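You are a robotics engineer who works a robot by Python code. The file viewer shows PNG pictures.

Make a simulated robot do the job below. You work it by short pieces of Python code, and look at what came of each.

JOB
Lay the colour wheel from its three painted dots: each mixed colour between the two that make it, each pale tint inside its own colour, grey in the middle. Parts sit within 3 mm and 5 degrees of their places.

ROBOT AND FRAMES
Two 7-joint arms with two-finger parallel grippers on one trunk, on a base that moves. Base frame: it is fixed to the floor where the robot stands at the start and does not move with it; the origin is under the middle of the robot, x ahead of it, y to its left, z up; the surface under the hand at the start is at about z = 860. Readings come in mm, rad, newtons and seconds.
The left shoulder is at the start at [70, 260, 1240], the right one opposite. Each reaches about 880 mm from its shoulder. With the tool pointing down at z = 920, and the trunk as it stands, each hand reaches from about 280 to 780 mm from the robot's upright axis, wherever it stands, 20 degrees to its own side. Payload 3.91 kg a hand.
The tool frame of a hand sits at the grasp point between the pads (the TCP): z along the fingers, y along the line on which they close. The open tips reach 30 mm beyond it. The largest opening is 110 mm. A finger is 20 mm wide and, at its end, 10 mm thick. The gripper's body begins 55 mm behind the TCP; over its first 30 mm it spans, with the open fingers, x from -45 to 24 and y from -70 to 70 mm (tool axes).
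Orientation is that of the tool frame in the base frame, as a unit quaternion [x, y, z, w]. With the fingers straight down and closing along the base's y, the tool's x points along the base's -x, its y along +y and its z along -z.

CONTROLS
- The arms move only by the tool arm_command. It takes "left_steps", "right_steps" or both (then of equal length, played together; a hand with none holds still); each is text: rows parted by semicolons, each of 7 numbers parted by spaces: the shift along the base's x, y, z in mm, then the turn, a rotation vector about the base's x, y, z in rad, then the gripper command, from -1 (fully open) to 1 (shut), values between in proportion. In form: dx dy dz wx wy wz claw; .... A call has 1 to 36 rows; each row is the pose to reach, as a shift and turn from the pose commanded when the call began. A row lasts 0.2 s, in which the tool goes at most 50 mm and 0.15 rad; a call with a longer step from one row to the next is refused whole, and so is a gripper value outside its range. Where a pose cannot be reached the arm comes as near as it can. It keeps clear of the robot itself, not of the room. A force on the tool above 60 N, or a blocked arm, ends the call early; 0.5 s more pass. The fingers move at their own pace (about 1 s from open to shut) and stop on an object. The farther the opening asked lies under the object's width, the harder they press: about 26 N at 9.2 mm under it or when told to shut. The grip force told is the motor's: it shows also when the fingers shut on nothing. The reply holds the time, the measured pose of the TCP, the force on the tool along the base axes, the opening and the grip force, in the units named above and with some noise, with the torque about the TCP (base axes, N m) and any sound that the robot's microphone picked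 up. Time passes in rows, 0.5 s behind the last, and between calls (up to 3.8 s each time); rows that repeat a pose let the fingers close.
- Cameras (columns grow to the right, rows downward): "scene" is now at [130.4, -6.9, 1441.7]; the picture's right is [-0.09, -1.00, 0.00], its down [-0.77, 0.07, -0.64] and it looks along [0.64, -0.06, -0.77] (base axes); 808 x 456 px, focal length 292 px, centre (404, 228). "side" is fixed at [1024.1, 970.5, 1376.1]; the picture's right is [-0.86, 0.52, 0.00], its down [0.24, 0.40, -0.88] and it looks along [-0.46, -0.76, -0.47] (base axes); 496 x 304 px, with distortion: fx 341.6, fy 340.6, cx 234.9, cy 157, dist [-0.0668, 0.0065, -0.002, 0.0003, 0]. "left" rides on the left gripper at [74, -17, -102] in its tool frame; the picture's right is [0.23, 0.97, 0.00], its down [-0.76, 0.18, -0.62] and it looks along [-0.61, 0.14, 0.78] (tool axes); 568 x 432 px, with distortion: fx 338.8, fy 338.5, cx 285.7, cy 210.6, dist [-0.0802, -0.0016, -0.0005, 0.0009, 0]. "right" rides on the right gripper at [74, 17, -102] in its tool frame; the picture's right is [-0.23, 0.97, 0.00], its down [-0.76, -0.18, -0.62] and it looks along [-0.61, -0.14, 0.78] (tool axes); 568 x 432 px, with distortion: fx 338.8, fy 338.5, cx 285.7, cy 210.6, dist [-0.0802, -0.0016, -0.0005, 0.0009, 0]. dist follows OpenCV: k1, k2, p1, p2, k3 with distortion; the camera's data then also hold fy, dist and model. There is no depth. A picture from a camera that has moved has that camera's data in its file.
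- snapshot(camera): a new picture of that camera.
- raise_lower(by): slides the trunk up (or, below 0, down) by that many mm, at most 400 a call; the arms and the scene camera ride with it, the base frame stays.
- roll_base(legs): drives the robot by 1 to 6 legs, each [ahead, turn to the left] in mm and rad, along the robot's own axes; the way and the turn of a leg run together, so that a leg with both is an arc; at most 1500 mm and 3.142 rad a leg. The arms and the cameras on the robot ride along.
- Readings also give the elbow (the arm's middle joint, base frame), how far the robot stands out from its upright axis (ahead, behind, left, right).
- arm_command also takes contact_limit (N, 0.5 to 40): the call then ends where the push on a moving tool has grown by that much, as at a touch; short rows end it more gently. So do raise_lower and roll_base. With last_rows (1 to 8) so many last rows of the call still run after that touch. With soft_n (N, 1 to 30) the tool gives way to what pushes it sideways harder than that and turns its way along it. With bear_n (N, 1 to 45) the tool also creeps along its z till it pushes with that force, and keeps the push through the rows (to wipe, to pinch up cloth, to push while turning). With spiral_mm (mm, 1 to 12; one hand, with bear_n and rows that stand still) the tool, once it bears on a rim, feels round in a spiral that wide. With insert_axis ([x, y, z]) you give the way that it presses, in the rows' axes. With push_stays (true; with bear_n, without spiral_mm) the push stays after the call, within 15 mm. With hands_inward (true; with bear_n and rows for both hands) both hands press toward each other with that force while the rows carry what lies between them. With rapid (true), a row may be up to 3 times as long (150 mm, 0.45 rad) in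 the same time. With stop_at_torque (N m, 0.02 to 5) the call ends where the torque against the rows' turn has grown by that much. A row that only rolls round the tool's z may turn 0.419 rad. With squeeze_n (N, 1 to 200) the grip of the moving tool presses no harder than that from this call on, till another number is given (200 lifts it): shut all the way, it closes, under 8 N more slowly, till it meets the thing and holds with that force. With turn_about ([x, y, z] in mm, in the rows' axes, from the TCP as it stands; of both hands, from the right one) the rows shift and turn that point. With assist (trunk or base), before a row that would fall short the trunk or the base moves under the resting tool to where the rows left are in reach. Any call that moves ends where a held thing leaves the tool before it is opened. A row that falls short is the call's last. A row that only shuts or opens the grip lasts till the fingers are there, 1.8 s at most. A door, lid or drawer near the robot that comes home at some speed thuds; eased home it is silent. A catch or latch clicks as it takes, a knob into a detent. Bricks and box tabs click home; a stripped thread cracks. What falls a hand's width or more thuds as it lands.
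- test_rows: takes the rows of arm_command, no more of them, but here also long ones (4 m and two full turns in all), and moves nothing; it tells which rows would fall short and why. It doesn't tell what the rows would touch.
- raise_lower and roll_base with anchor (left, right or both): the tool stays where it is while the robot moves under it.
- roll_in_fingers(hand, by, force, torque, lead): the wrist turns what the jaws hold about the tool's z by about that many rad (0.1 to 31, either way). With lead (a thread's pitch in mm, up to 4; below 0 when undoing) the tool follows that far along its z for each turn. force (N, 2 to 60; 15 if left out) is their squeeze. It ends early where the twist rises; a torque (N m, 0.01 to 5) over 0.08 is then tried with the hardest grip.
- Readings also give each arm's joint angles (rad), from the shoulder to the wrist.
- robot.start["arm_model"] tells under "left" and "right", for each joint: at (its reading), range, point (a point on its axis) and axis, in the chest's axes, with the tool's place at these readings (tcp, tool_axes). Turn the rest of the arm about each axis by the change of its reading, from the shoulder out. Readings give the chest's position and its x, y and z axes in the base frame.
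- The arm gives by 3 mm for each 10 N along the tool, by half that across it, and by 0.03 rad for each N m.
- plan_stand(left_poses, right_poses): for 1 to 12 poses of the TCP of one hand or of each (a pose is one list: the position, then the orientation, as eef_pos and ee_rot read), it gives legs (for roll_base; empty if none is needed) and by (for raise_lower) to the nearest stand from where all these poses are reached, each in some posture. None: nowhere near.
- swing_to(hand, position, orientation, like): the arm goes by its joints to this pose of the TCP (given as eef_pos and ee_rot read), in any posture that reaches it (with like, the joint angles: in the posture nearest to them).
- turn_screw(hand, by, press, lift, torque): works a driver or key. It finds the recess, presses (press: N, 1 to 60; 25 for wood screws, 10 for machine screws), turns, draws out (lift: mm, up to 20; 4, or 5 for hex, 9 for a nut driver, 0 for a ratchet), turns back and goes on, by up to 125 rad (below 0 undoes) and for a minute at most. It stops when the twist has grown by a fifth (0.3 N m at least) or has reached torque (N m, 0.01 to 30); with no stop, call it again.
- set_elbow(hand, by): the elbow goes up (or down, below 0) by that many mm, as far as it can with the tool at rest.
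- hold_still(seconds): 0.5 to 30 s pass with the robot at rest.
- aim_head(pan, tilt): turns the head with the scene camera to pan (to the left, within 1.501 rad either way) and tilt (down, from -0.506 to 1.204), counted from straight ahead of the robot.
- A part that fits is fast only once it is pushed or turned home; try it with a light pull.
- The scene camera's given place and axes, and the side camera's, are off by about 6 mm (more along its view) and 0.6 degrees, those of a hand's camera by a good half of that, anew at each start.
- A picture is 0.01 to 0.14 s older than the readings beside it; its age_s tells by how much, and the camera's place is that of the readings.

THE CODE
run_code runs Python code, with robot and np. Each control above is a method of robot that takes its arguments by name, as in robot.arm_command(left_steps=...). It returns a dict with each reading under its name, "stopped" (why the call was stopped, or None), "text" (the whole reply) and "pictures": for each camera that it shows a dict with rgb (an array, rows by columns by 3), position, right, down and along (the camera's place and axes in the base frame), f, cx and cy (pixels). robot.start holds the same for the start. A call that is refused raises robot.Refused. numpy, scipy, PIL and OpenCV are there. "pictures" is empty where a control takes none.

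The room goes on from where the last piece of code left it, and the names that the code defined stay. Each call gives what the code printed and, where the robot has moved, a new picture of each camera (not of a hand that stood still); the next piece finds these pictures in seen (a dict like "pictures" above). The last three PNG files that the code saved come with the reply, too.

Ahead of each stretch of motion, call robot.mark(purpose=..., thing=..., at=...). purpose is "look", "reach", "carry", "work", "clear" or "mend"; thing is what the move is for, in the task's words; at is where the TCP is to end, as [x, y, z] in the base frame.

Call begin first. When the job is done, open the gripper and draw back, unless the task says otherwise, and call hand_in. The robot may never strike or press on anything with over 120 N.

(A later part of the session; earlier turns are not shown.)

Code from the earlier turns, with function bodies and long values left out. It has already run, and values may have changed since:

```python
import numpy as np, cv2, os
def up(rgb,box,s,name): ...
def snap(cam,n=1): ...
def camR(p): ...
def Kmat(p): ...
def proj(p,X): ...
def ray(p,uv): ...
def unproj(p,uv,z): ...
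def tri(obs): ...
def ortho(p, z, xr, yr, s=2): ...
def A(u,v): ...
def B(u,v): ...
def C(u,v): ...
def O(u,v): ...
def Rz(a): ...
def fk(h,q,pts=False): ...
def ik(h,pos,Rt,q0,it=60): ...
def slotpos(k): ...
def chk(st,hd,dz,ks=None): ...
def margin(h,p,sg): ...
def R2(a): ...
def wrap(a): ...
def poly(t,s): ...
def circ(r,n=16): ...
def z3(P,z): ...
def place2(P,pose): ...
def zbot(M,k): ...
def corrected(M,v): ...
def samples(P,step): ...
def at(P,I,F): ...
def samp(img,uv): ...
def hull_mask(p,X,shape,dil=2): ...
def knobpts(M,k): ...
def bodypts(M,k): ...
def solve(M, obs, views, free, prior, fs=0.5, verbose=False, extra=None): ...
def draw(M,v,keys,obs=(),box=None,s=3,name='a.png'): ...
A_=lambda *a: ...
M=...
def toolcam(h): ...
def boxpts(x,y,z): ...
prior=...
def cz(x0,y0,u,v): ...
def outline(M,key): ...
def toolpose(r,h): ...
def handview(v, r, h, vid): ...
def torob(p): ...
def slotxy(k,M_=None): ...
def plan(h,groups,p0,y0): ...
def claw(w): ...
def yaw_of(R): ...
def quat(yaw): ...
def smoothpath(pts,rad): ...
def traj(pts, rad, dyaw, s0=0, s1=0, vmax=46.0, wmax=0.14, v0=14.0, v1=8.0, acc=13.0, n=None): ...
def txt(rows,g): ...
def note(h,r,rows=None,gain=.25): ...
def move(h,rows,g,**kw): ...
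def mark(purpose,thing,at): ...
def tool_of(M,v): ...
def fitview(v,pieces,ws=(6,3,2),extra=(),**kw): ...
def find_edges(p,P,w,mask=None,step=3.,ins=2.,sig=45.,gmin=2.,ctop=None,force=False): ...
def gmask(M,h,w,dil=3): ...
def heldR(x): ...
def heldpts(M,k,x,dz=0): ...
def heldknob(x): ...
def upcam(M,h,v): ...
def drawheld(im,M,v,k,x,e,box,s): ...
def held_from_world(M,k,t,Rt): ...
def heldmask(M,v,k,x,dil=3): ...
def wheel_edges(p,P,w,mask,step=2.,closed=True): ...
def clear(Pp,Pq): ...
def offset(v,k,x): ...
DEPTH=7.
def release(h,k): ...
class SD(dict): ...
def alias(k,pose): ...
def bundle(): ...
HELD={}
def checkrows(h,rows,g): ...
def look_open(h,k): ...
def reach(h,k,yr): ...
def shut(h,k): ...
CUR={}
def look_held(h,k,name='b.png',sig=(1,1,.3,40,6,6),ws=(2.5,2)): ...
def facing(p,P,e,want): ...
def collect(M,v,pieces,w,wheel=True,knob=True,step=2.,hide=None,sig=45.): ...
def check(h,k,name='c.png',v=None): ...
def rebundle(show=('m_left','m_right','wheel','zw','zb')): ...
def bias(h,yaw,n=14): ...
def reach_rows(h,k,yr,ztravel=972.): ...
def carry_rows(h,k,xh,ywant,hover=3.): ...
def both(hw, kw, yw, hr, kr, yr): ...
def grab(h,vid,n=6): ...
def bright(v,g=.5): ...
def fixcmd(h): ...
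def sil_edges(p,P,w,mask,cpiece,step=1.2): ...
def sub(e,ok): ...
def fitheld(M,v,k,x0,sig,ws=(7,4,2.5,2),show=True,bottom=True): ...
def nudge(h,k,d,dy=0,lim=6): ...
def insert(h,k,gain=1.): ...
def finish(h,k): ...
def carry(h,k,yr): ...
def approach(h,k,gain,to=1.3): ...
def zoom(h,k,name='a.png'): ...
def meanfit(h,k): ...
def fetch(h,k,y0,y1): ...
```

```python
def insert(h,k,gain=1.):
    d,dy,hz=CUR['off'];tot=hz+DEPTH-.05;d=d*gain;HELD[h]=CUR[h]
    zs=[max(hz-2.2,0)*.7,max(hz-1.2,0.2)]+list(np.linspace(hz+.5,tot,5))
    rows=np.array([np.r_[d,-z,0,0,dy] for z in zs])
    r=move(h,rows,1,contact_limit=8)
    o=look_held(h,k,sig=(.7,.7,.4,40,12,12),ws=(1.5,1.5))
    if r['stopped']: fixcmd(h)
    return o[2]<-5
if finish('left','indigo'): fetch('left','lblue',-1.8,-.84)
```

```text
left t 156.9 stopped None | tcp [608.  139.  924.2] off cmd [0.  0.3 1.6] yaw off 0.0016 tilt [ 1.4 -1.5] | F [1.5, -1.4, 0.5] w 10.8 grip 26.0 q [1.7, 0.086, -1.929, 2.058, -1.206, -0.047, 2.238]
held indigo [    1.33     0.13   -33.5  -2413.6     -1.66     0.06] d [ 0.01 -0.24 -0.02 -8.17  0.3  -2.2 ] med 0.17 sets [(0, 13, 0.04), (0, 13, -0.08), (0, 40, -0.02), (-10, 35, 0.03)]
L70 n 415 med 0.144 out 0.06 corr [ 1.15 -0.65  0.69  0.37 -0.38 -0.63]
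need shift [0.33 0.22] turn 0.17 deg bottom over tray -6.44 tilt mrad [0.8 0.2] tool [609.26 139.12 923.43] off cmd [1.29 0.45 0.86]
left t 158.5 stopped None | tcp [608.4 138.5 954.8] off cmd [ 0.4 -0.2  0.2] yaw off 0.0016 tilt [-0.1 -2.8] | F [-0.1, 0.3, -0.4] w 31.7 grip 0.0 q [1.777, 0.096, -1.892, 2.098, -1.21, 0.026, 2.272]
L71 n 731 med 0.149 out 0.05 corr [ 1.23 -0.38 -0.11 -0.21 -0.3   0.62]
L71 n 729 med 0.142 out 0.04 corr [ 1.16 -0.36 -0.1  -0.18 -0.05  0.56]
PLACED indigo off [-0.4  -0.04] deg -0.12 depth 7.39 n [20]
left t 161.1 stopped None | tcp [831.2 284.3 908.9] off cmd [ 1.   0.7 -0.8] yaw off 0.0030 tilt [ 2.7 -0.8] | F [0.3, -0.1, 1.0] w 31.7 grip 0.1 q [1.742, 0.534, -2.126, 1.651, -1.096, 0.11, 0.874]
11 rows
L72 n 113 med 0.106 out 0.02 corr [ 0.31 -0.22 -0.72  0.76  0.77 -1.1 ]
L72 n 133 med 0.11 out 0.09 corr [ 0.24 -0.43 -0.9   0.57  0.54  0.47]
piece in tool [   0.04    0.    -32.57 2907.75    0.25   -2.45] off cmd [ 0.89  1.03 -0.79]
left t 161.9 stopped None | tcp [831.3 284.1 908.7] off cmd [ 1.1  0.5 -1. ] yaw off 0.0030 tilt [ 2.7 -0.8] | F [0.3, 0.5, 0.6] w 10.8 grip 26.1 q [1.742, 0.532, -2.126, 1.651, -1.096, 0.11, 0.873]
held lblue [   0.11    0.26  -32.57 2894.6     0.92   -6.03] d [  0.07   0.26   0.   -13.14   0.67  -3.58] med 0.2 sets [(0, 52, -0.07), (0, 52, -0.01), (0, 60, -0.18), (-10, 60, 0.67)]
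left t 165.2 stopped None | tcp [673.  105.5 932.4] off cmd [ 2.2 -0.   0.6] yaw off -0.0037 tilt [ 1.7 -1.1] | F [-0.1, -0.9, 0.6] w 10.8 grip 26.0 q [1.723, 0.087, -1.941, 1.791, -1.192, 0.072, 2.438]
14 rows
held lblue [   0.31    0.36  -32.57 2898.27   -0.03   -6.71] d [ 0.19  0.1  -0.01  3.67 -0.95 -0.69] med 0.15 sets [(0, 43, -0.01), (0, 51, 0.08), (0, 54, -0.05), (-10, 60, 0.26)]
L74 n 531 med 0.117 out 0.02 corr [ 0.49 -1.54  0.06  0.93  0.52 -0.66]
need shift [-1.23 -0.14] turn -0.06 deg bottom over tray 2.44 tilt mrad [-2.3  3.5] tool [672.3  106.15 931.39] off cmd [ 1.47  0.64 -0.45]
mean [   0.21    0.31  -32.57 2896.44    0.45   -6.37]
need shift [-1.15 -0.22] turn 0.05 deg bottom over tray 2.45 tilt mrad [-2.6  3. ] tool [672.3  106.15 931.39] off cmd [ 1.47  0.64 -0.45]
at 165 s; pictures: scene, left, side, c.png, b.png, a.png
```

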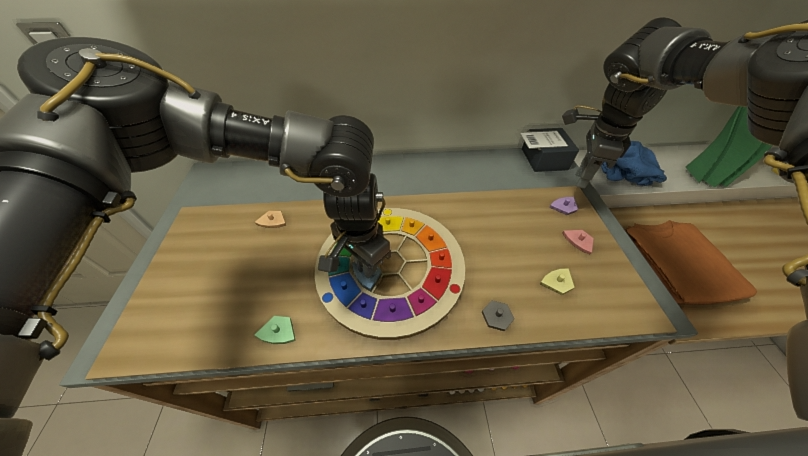

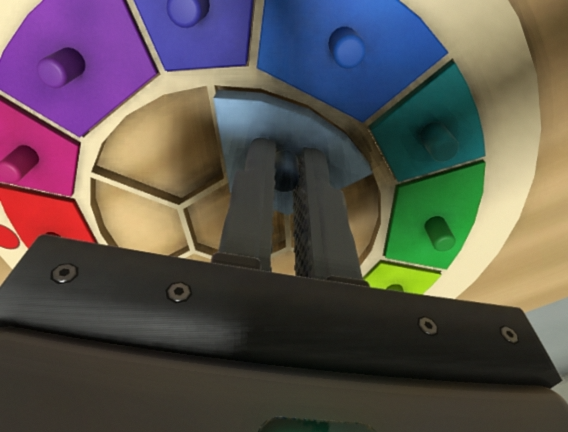

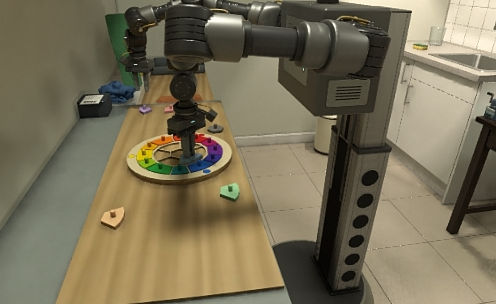

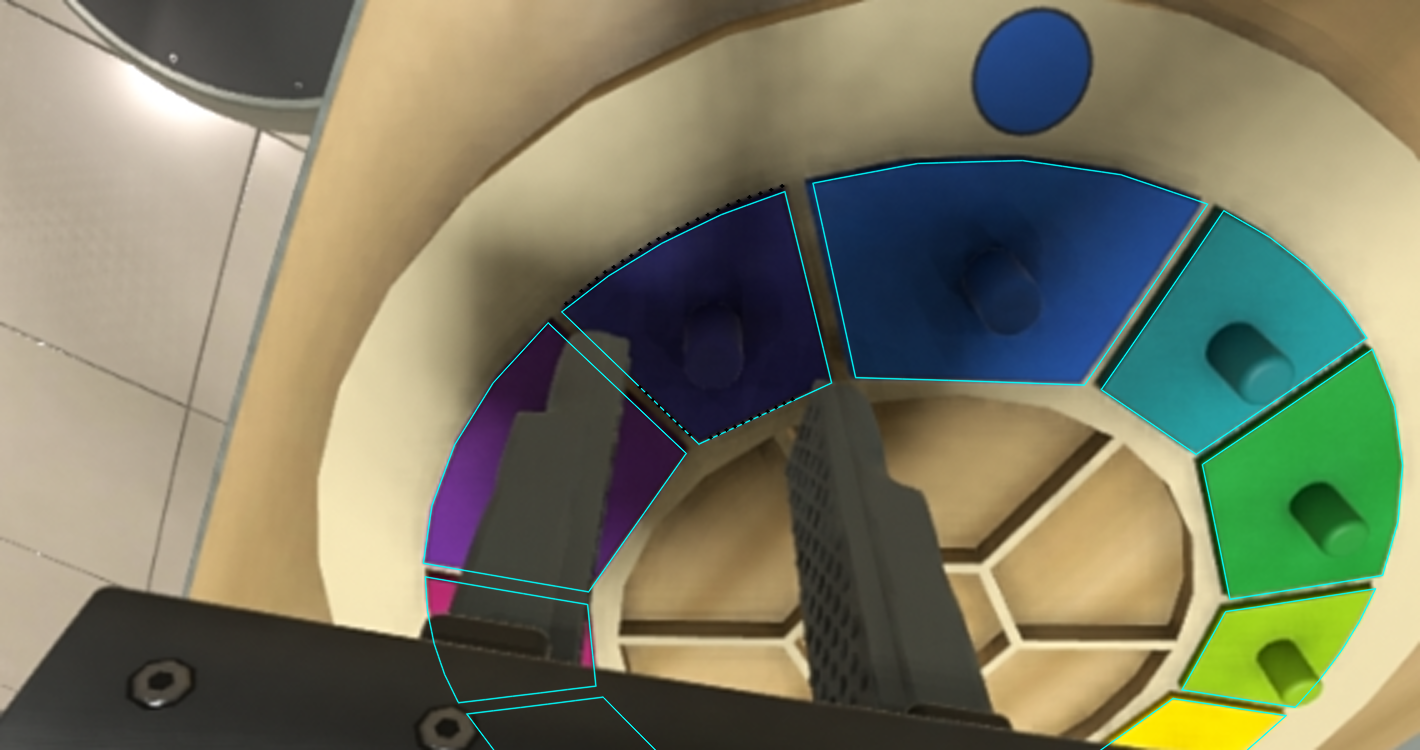

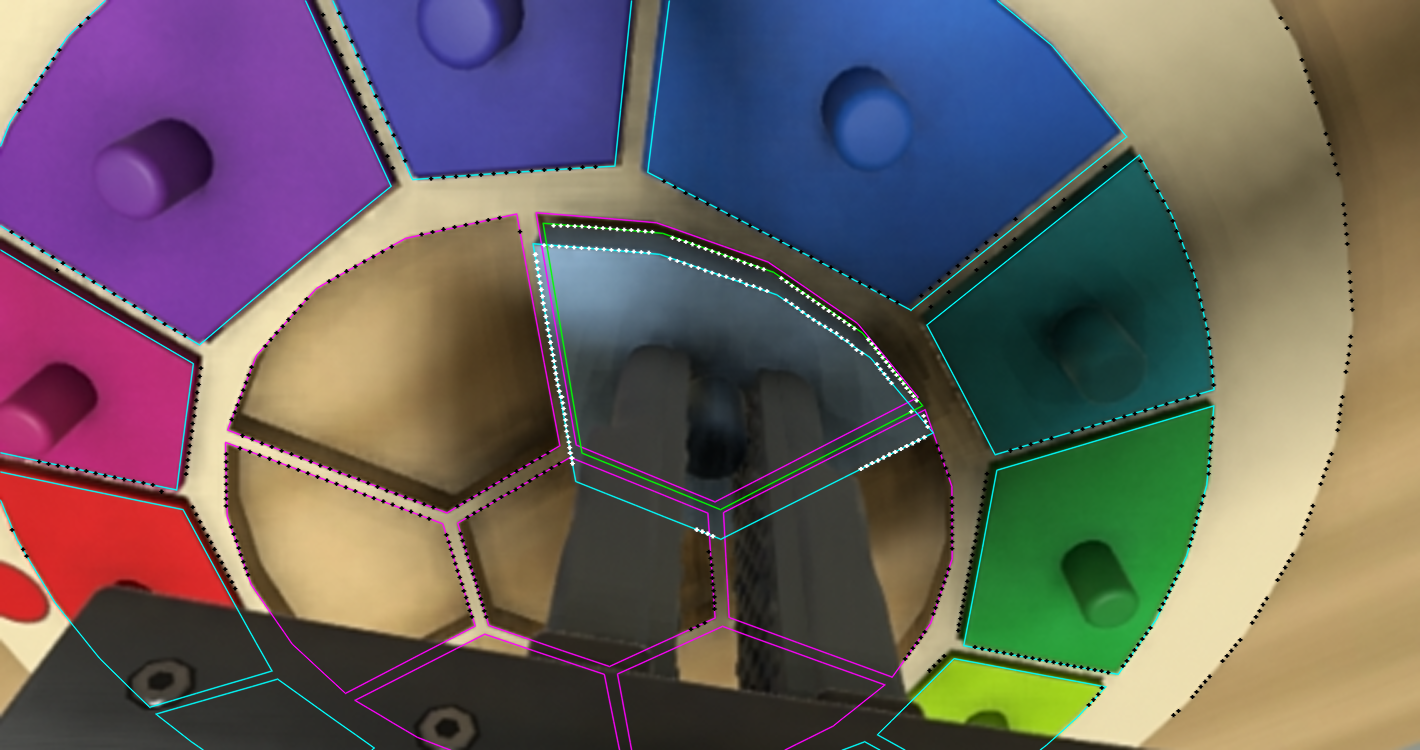

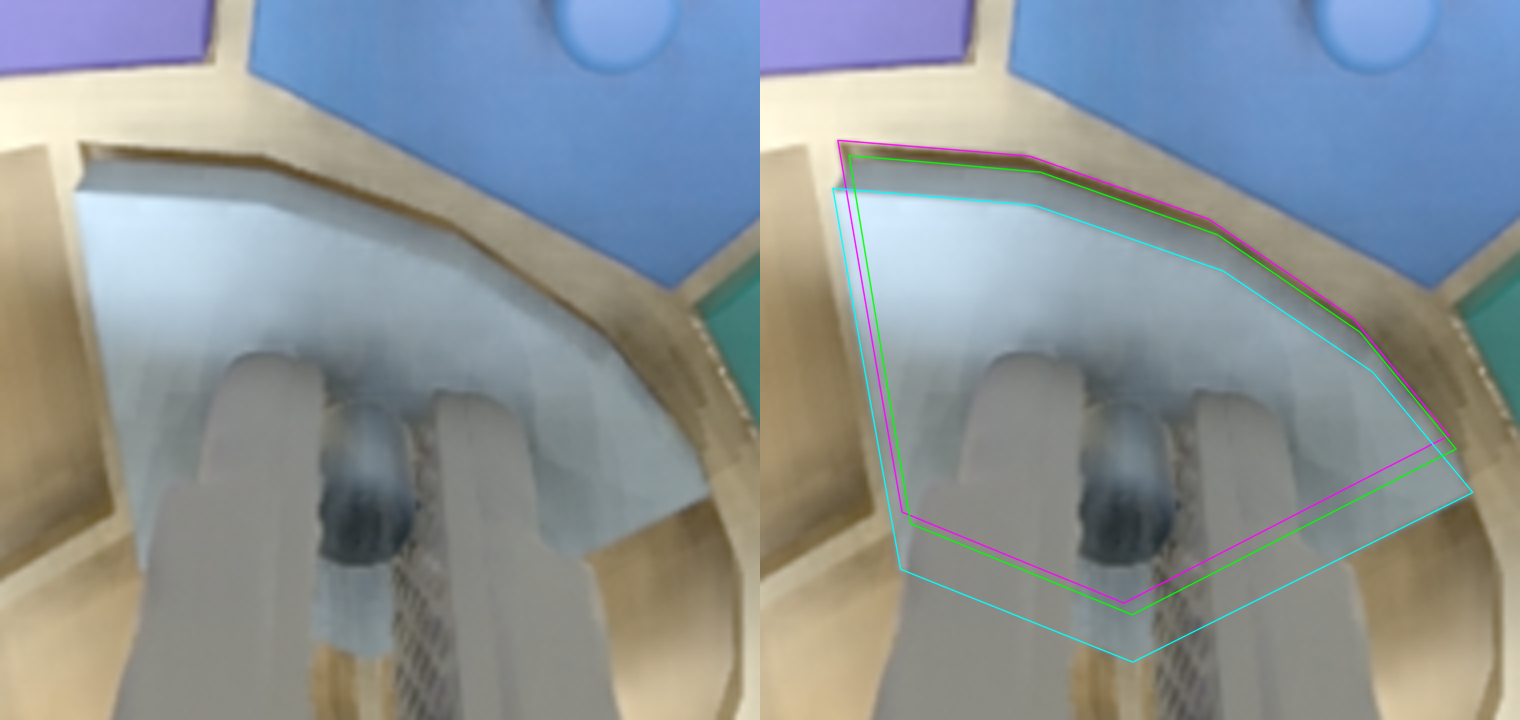

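```python
if finish('left','lblue'): fetch('left','lgreen',-.9,-2.81)
```

```text
left t 167.0 stopped None | tcp [671.1 106.1 922.3] off cmd [ 1.3  0.8 -0.1] yaw off 0.0027 tilt [ 4.4 -0.6] | F [2.0, 1.0, 0.0] w 10.8 grip 26.1 q [1.703, 0.079, -1.948, 1.78, -1.19, 0.056, 2.443]
held lblue [   0.43    0.4   -32.67 2898.93   -0.37   -8.54] d [ 0.22  0.09 -0.1   2.5  -0.82 -2.17] med 0.23 sets [(0, 41, -0.01), (0, 51, 0.13), (0, 60, 0.02), (-10, 49, 0.99)]
L75 n 499 med 0.125 out 0.03 corr [-0.2   0.44 -0.08  0.16  0.76  0.74]
need shift [-0.03  0.6 ] turn -0.48 deg bottom over tray -6.70 tilt mrad [-3.6  3.3] tool [670.97 105.44 922.34] off cmd [ 1.18  0.13 -0.1 ]
left t 168.7 stopped None | tcp [670.1 104.1 954.3] off cmd [ 0.3 -1.2 -0.1] yaw off 0.0027 tilt [ 4.4 -0.6] | F [-0.6, 0.2, 0.1] w 31.5 grip 0.1 q [1.765, 0.087, -1.918, 1.81, -1.208, 0.112, 2.466]
L76 n 729 med 0.136 out 0.03 corr [ 0.49 -0.78  0.26  0.84 -0.42  0.15]
L76 n 736 med 0.136 out 0.02 corr [ 0.42 -0.9   0.26  0.29 -0.12  0.12]
PLACED lblue off [-0.19 -0.17] deg 0.01 depth 6.88 n [34]
left t 171.2 stopped None | tcp [645.  305.7 910.1] off cmd [1.9 0.8 0.3] yaw off -0.0006 tilt [-4.4  0.8] | F [-0.1, 0.0, -0.3] w 31.5 grip 0.0 q [1.674, 0.555, -2.03, 2.36, -1.213, -0.222, 2.412]
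10 rows
L77 n 54 med 0.181 out 0.0 corr [ 0.39 -0.17  0.29  0.71 -0.61  1.4 ]
L77 n 64 med 0.196 out 0.08 corr [ 0.01 -0.34  0.4   0.19 -0.1  -0.08]
piece in tool [    0.07    -1.29   -33.17 -2430.36     1.45     3.8 ] off cmd [ 1.69  0.72 -0.32]
left t 171.9 stopped None | tcp [645.2 305.5 909.9] off cmd [2.1 0.6 0.1] yaw off -0.0006 tilt [-4.4  0.8] | F [-0.1, -0.2, -0.4] w 10.6 grip 26.3 q [1.672, 0.555, -2.03, 2.358, -1.213, -0.222, 2.412]
held lgreen [    0.19    -0.16   -33.31 -2436.37     3.29     1.27] d [ 0.12 -0.16 -0.14 -6.    1.84 -2.53] med 0.15 sets [(0, 51, 0.04), (0, 51, 0.05), (0, 60, -0.1), (-10, 60, 0.91)]
left t 176.2 stopped None | tcp [726.5  83.  933.6] off cmd [1.7 0.3 0.8] yaw off 0.0067 tilt [-0.1 -4. ] | F [0.5, 0.8, -0.4] w 10.6 grip 26.2 q [1.761, 0.038, -2.049, 1.562, -1.101, 0.19, 0.281]
20 rows
held lgreen [    0.47    -0.08   -33.33 -2438.33     4.4      1.63] d [ 0.28  0.08 -0.02 -1.97  1.12  0.36] med 0.28 sets [(0, 49, 0.19), (0, 51, 0.08), (0, 46, 0.02), (-10, 52, 0.25)]
L79 n 651 med 0.15 out 0.06 corr [ 0.77 -1.33 -0.54  0.41 -1.05  0.26]
need shift [-0.27  0.13] turn -0.20 deg bottom over tray 3.14 tilt mrad [-4.8  4.1] tool [726.74  83.08 932.84] off cmd [1.97 0.4  0.06]
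mean [    0.33    -0.12   -33.32 -2437.35     3.84     1.45]
need shift [-0.41  0.09] turn -0.26 deg bottom over tray 3.15 tilt mrad [-4.6  3.5] tool [726.74  83.08 932.84] off cmd [1.97 0.4  0.06]
at 176 s; pictures: scene, left, side, c.png, b.png, a.png
```

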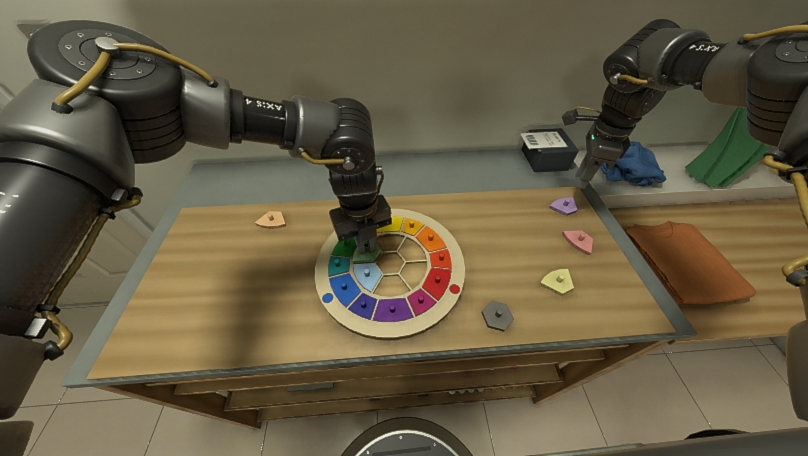

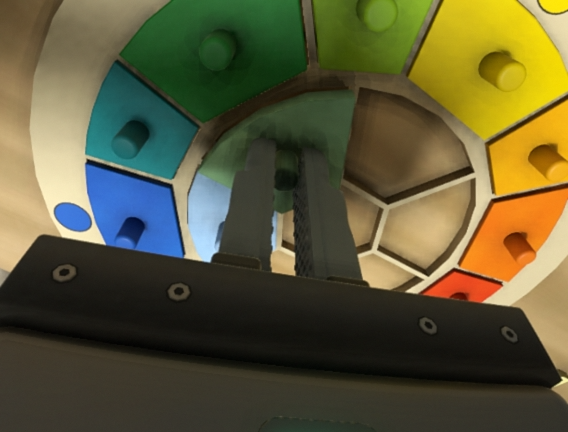

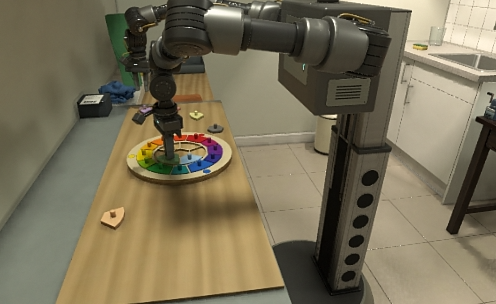

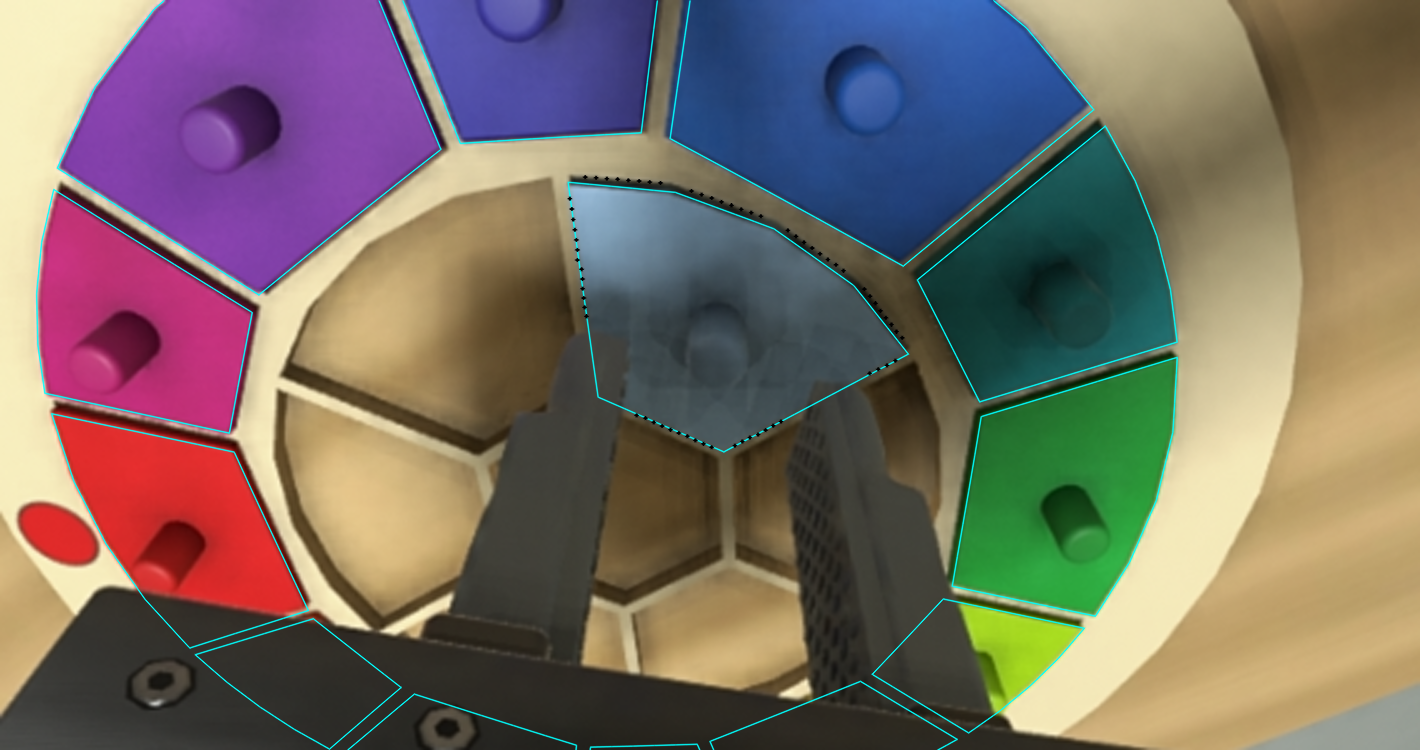

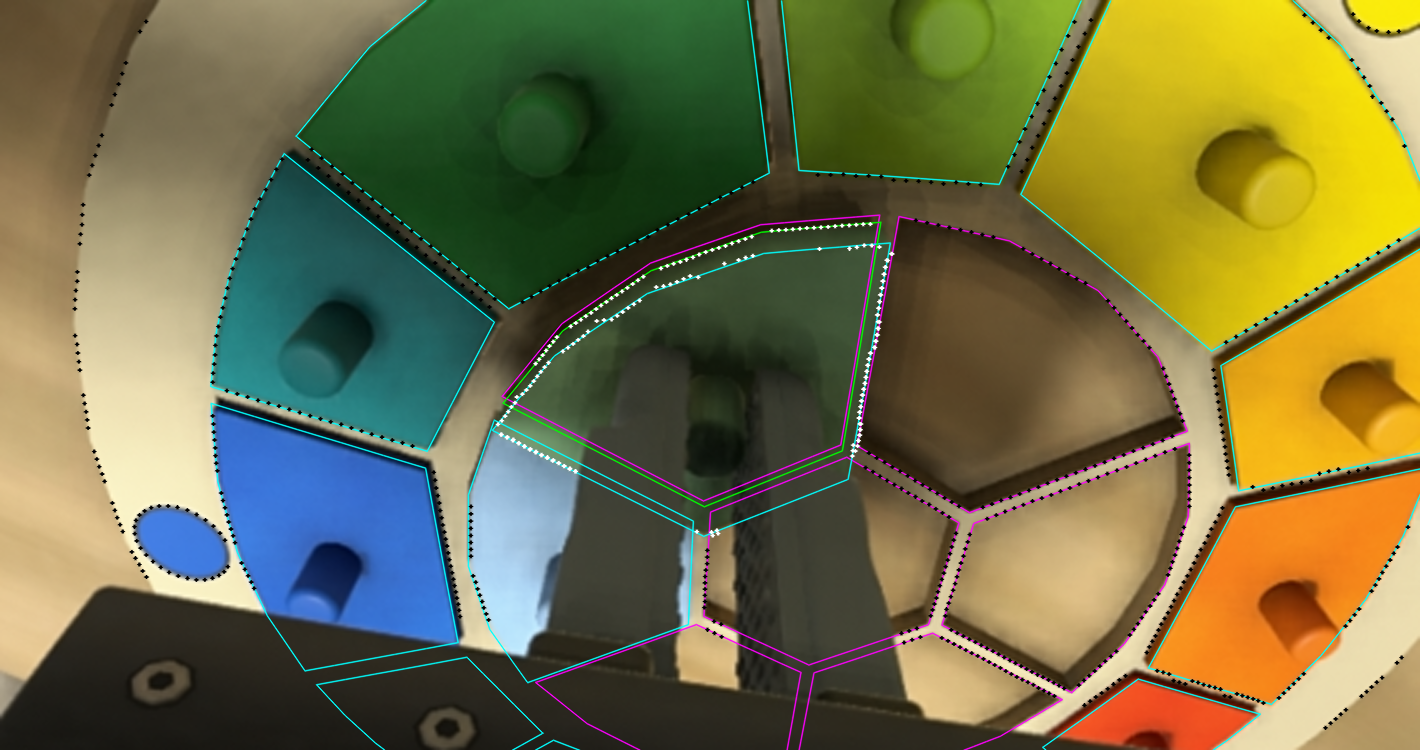

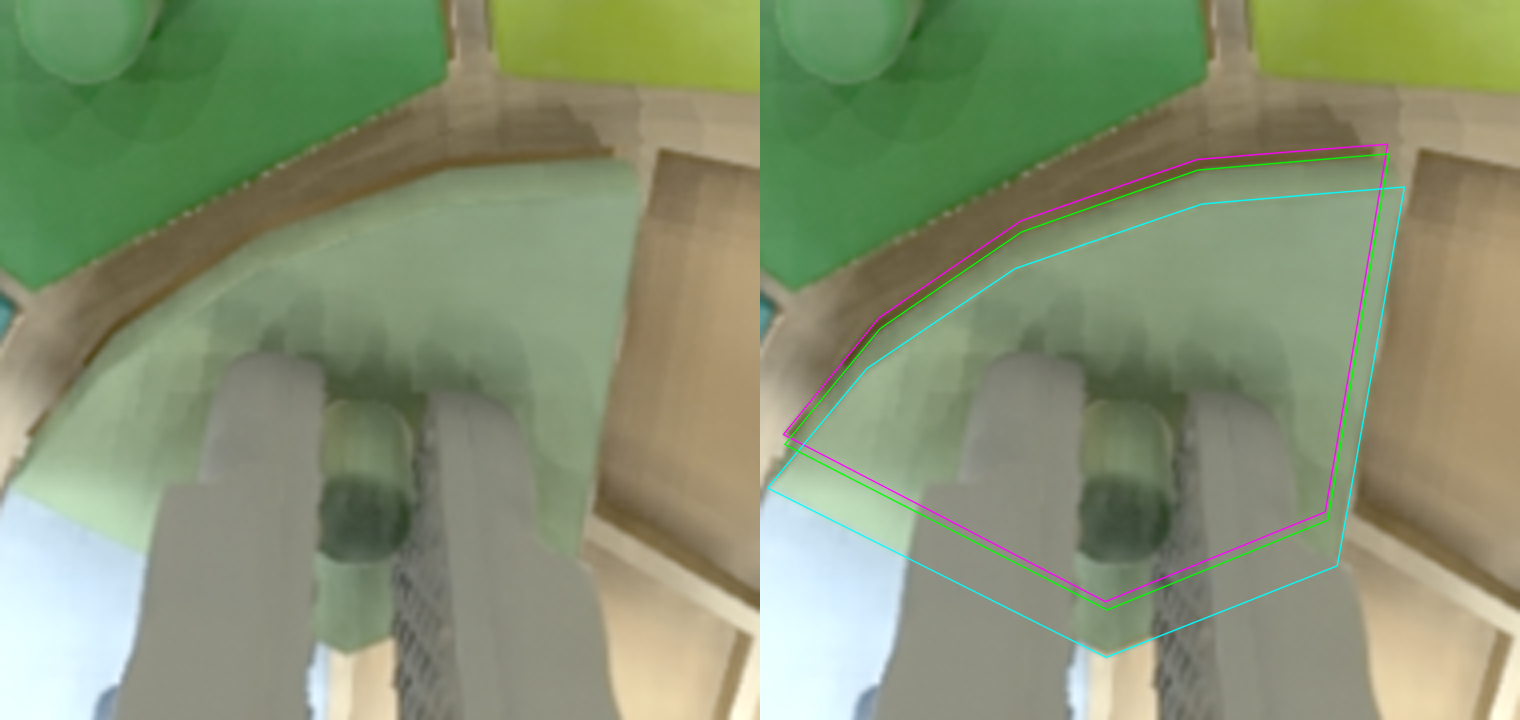

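```python
if finish('left','lgreen'): fetch('left','peach',-2.8,-.58)
```

```text
left t 178.1 stopped None | tcp [727.   83.  923.5] off cmd [2.6 0.2 0.8] yaw off 0.0013 tilt [-0.1 -4. ] | F [0.2, 0.3, 0.5] w 10.6 grip 26.2 q [1.744, 0.033, -2.059, 1.552, -1.093, 0.178, 0.269]
held lgreen [    0.55    -0.11   -33.44 -2434.88     9.17     7.11] d [ 0.22  0.01 -0.12  2.47  5.33  5.66] med 0.21 sets [(0, 50, 0.07), (0, 59, 0.07), (-10, 12, -0.13)]
L80 n 589 med 0.146 out 0.08 corr [ 0.47 -0.76 -0.02 -0.43 -0.1   0.12]
need shift [0.16 0.32] turn 0.08 deg bottom over tray -6.90 tilt mrad [-9.7  9.1] tool [726.35  82.9  922.91] off cmd [1.95 0.14 0.23]
left t 179.8 stopped None | tcp [724.8  81.5 956.8] off cmd [ 0.4 -1.3  2.1] yaw off 0.0013 tilt [-0.1 -2. ] | F [-0.1, -0.1, 0.3] w 31.6 grip 0.0 q [1.813, 0.04, -2.04, 1.581, -1.11, 0.234, 0.29]
L81 n 812 med 0.166 out 0.06 corr [ 0.83 -1.77 -0.32  0.36  0.14  0.16]
L81 n 810 med 0.155 out 0.05 corr [ 0.85 -1.76 -0.32  0.35  0.06  0.17]
PLACED lgreen off [ 0.04 -0.27] deg -0.01 depth 7.32 n [39]
left t 182.5 stopped None | tcp [939.2 259.5 911. ] off cmd [0.7 0.9 1.2] yaw off -0.0016 tilt [0. 2.] | F [-0.5, 0.6, 0.2] w 31.6 grip 0.0 q [1.682, 0.314, -2.232, 1.016, -1.07, 0.408, -0.463]
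11 rows
L82 n 57 med 0.154 out 0.0 corr [ 0.68 -0.4  -0.68  0.26 -0.08 -0.11]
L82 n 68 med 0.164 out 0.09 corr [-0.02  0.17 -0.23  0.09 -0.24 -0.19]
piece in tool [  -0.15    0.43  -34.04 -474.24   -0.44    0.19] off cmd [0.76 1.32 0.57]
left t 183.3 stopped None | tcp [939.2 258.7 909.7] off cmd [ 0.7  0.1 -0.1] yaw off -0.0016 tilt [0. 2.] | F [0.6, 0.1, 0.3] w 10.7 grip 25.9 q [1.682, 0.316, -2.231, 1.021, -1.07, 0.407, -0.461]
held peach [   0.1    -0.15  -34.04 -473.75    0.77   -0.6 ] d [ 0.25 -0.15  0.    0.49  1.21 -0.79] med 0.13 sets [(0, 43, 0.01), (0, 61, 0.01)]
left t 188.0 stopped None | tcp [687.1 -12.1 933.5] off cmd [ 1.1 -0.6  0.1] yaw off -0.0014 tilt [0. 0.] | F [0.2, 0.2, 0.4] w 10.7 grip 25.7 q [1.709, -0.215, -1.979, 1.258, -1.19, 0.262, 2.471]
22 rows
held peach [   0.16   -0.05  -34.   -472.52    0.51   -0.95] d [ 0.06  0.1   0.03  1.23 -0.26 -0.35] med 0.2 sets [(0, 43, -0.02), (0, 57, 0.02)]
L84 n 558 med 0.164 out 0.08 corr [ 0.8  -1.23 -0.1  -0.24  0.15  0.34]
need shift [-0.31 -0.71] turn 0.03 deg bottom over tray 2.33 tilt mrad [-0.6 -0.4] tool [687.23 -10.51 932.7 ] off cmd [ 1.19  0.96 -0.68]
mean [   0.13   -0.1   -34.02 -473.14    0.64   -0.77]
need shift [-0.25 -0.71] turn 0.07 deg bottom over tray 2.31 tilt mrad [-0.7 -0.6] tool [687.23 -10.51 932.7 ] off cmd [ 1.19  0.96 -0.68]
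at 188 s; pictures: scene, left, side, c.png, b.png, a.png
```

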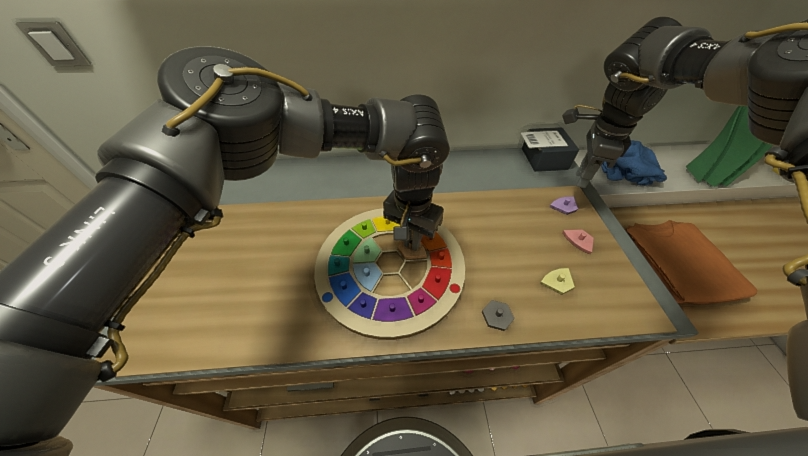

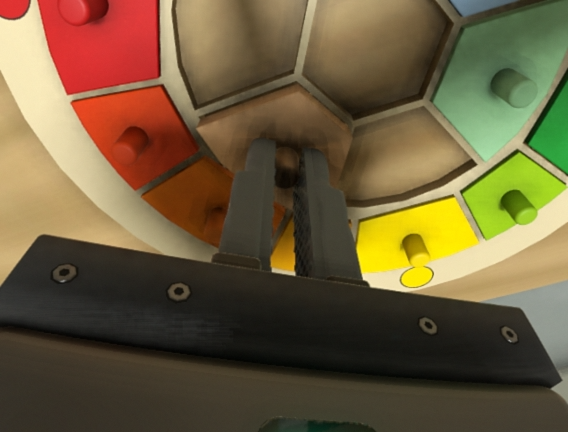

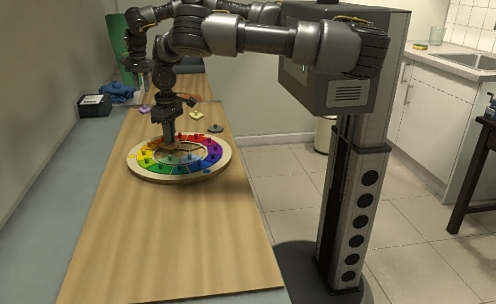

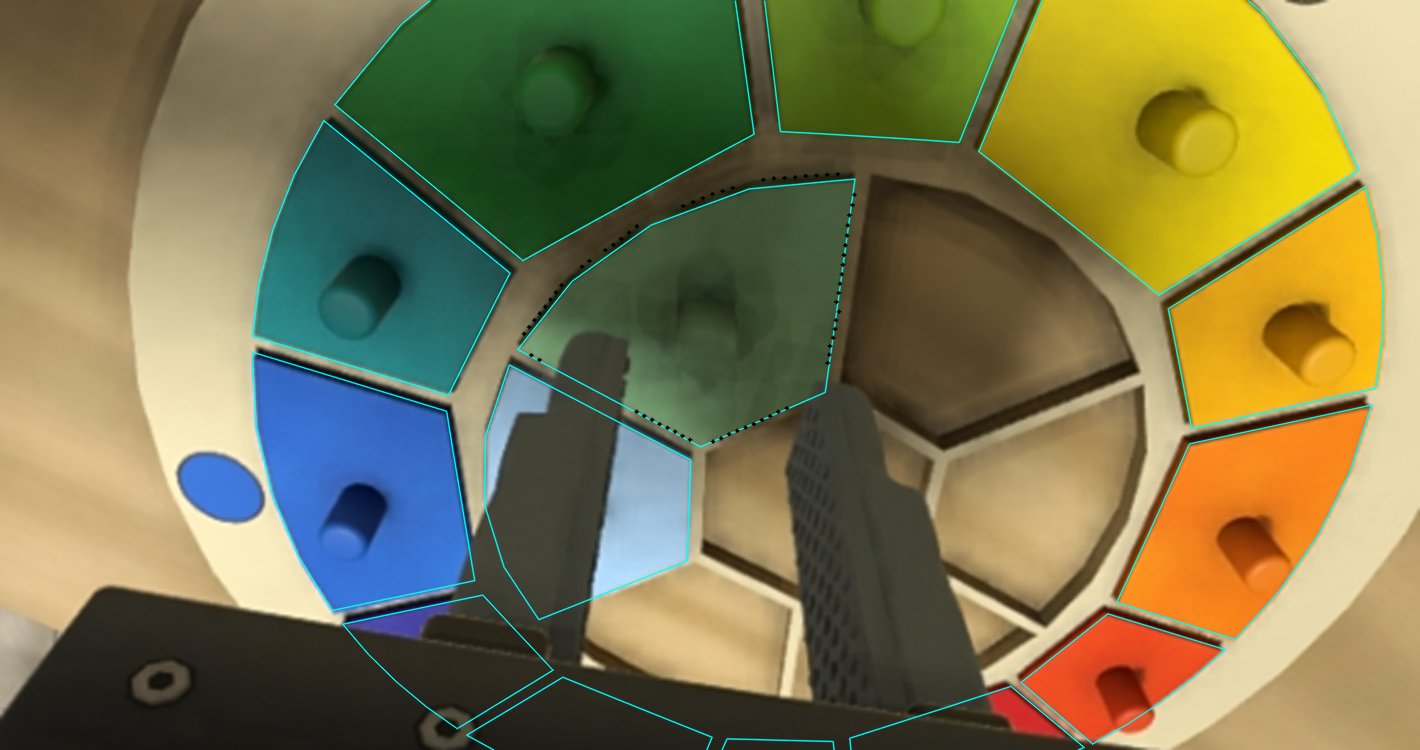

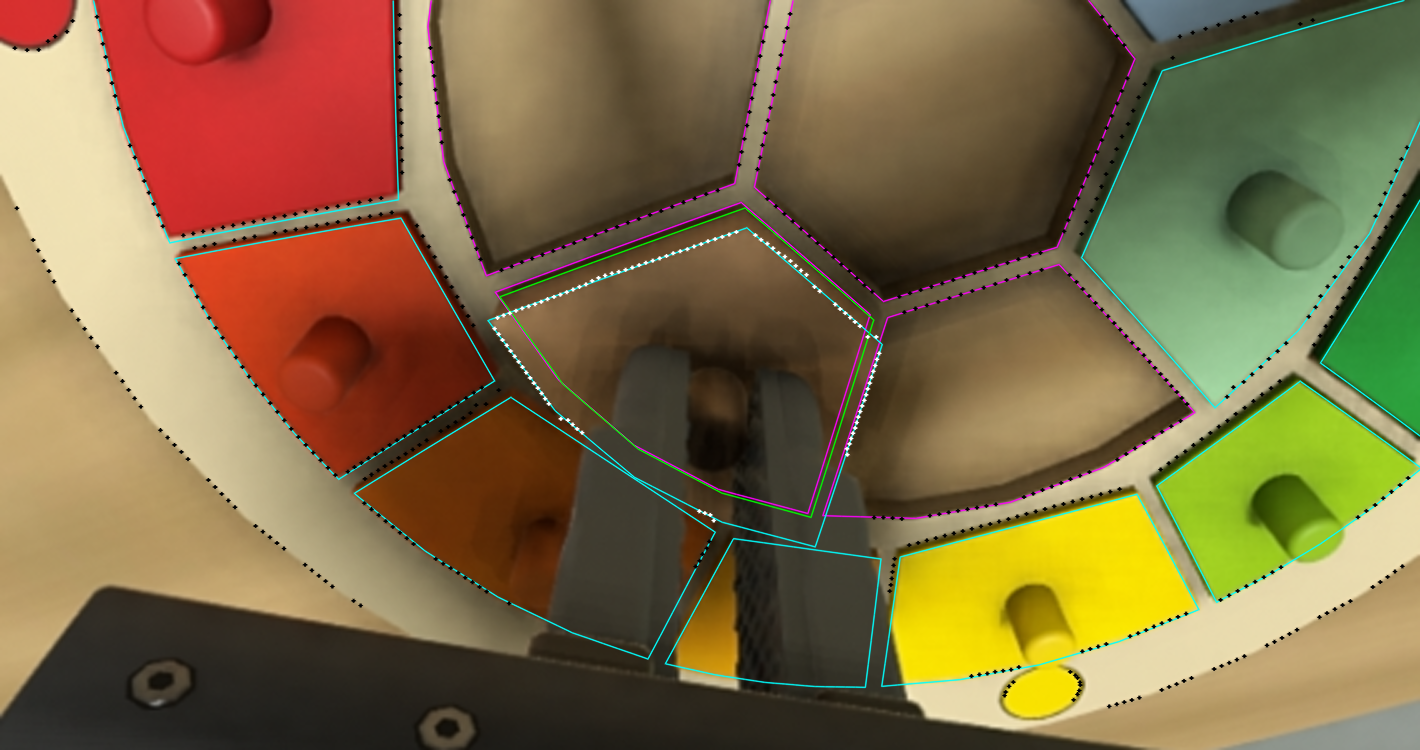

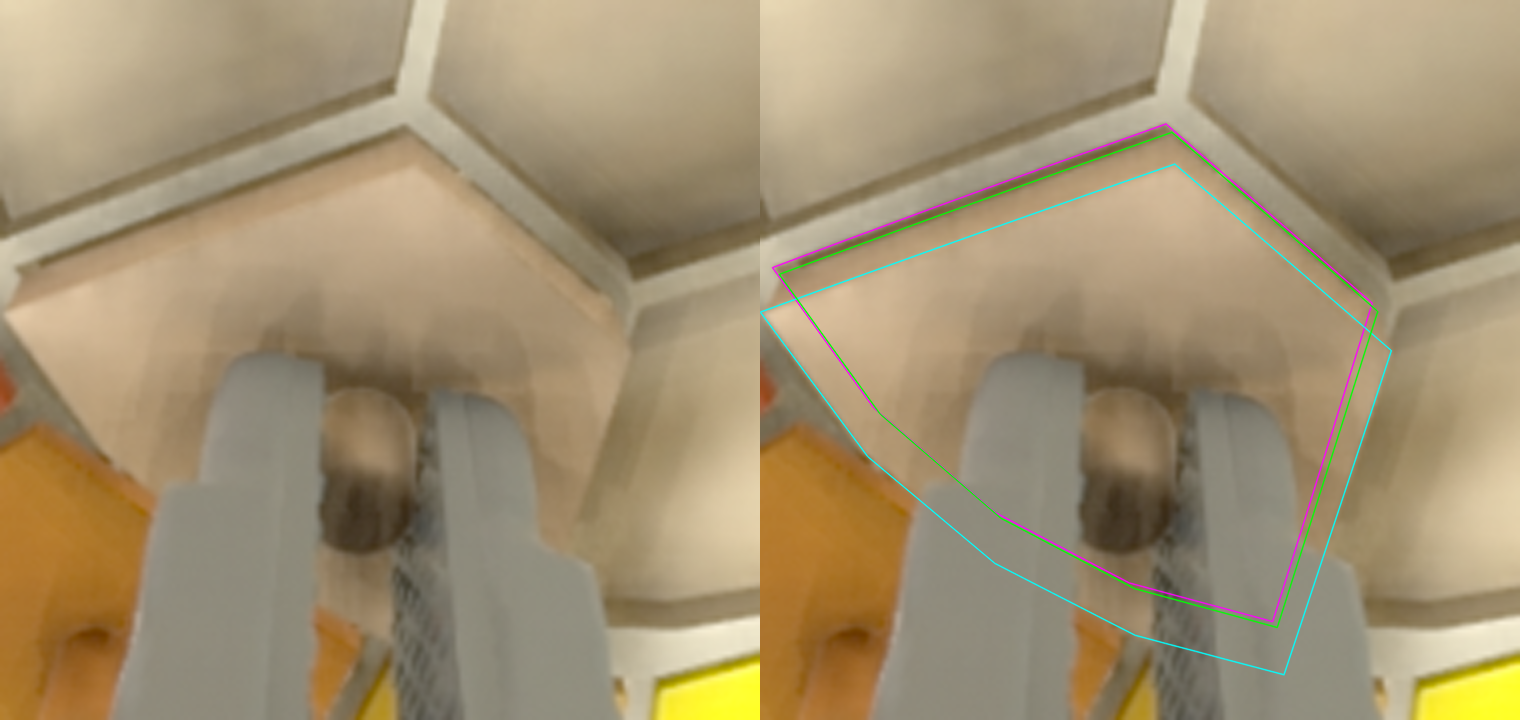

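```python
M['p_red']=slotxy('red');prior['p_red']=(M['p_red'].copy(),[.4,.4,.01])
if finish('left','peach'): both('left',[783,421,1050],-.6,'right','lilac',4.28)
```

```text
left t 189.7 stopped None | tcp [686.3 -12.3 924.7] off cmd [ 0.5 -0.2  0.6] yaw off 0.0028 tilt [2.7 0.8] | F [0.2, 0.1, -0.3] w 10.7 grip 25.8 q [1.691, -0.222, -1.986, 1.243, -1.187, 0.253, 2.473]
held peach [   0.17    0.07  -34.14 -471.64   -5.63    0.67] d [ 0.04  0.17 -0.11  1.49 -6.27  1.44] med 0.12 sets [(0, 44, 0.06), (0, 60, 0.02)]
L85 n 527 med 0.16 out 0.06 corr [ 0.68 -0.62  0.2  -0.89  0.02 -2.13]
need shift [0.31 0.41] turn -0.46 deg bottom over tray -6.19 tilt mrad [6.4 0.6] tool [686.62 -11.72 924.31] off cmd [0.81 0.39 0.19]
left t 191.4 stopped None | tcp [687.1 -12.5 957.1] off cmd [ 1.3 -0.4  1. ] yaw off 0.0028 tilt [2.7 0.8] | F [0.3, 0.1, 0.7] w 32.0 grip 0.0 q [1.745, -0.213, -1.962, 1.271, -1.208, 0.29, 2.487]
L86 n 742 med 0.169 out 0.08 corr [ 0.32 -0.98 -0.55 -0.44 -0.14 -1.64]
L86 n 740 med 0.161 out 0.07 corr [ 0.32 -0.99 -0.54 -0.49 -0.17 -1.66]
PLACED peach off [-0.2  -0.39] deg -0.15 depth 7.22 n [32]
15 rows every row is in reach
left t 194.7 stopped None | tcp [ 785.7  422.  1049.9] off cmd [ 2.7  1.  -0.1] yaw off 0.0042 tilt [-3.5  1.9] | F [0.5, 0.0, 0.1] w 32.0 grip 0.0 q [2.185, 0.916, -2.196, 2.056, -1.295, 0.265, 2.037]
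right t 194.7 stopped None | tcp [ 635.8 -448.2  909.9] off cmd [-2.7  0.1  0.4] yaw off -0.0005 tilt [1.9 0.7] | F [-0.2, 0.5, 0.2] w 31.9 grip 0.0 q [1.648, 0.581, -2.238, 0.817, -1.129, 0.464, -2.386]
R87 n 92 med 0.106 out 0.0 corr [ 0.3  -1.12 -0.99  0.69  0.62  1.3 ]
R87 n 116 med 0.09 out 0.02 corr [ 0.43 -1.26 -1.23  0.54  0.58  0.56]
piece in tool [  -0.4     1.77  -33.66 2313.09    0.7    -0.69] off cmd [-0.38  1.44  0.48]
at 195 s; pictures: scene, right, left, side, b.png, c.png, a.png
```

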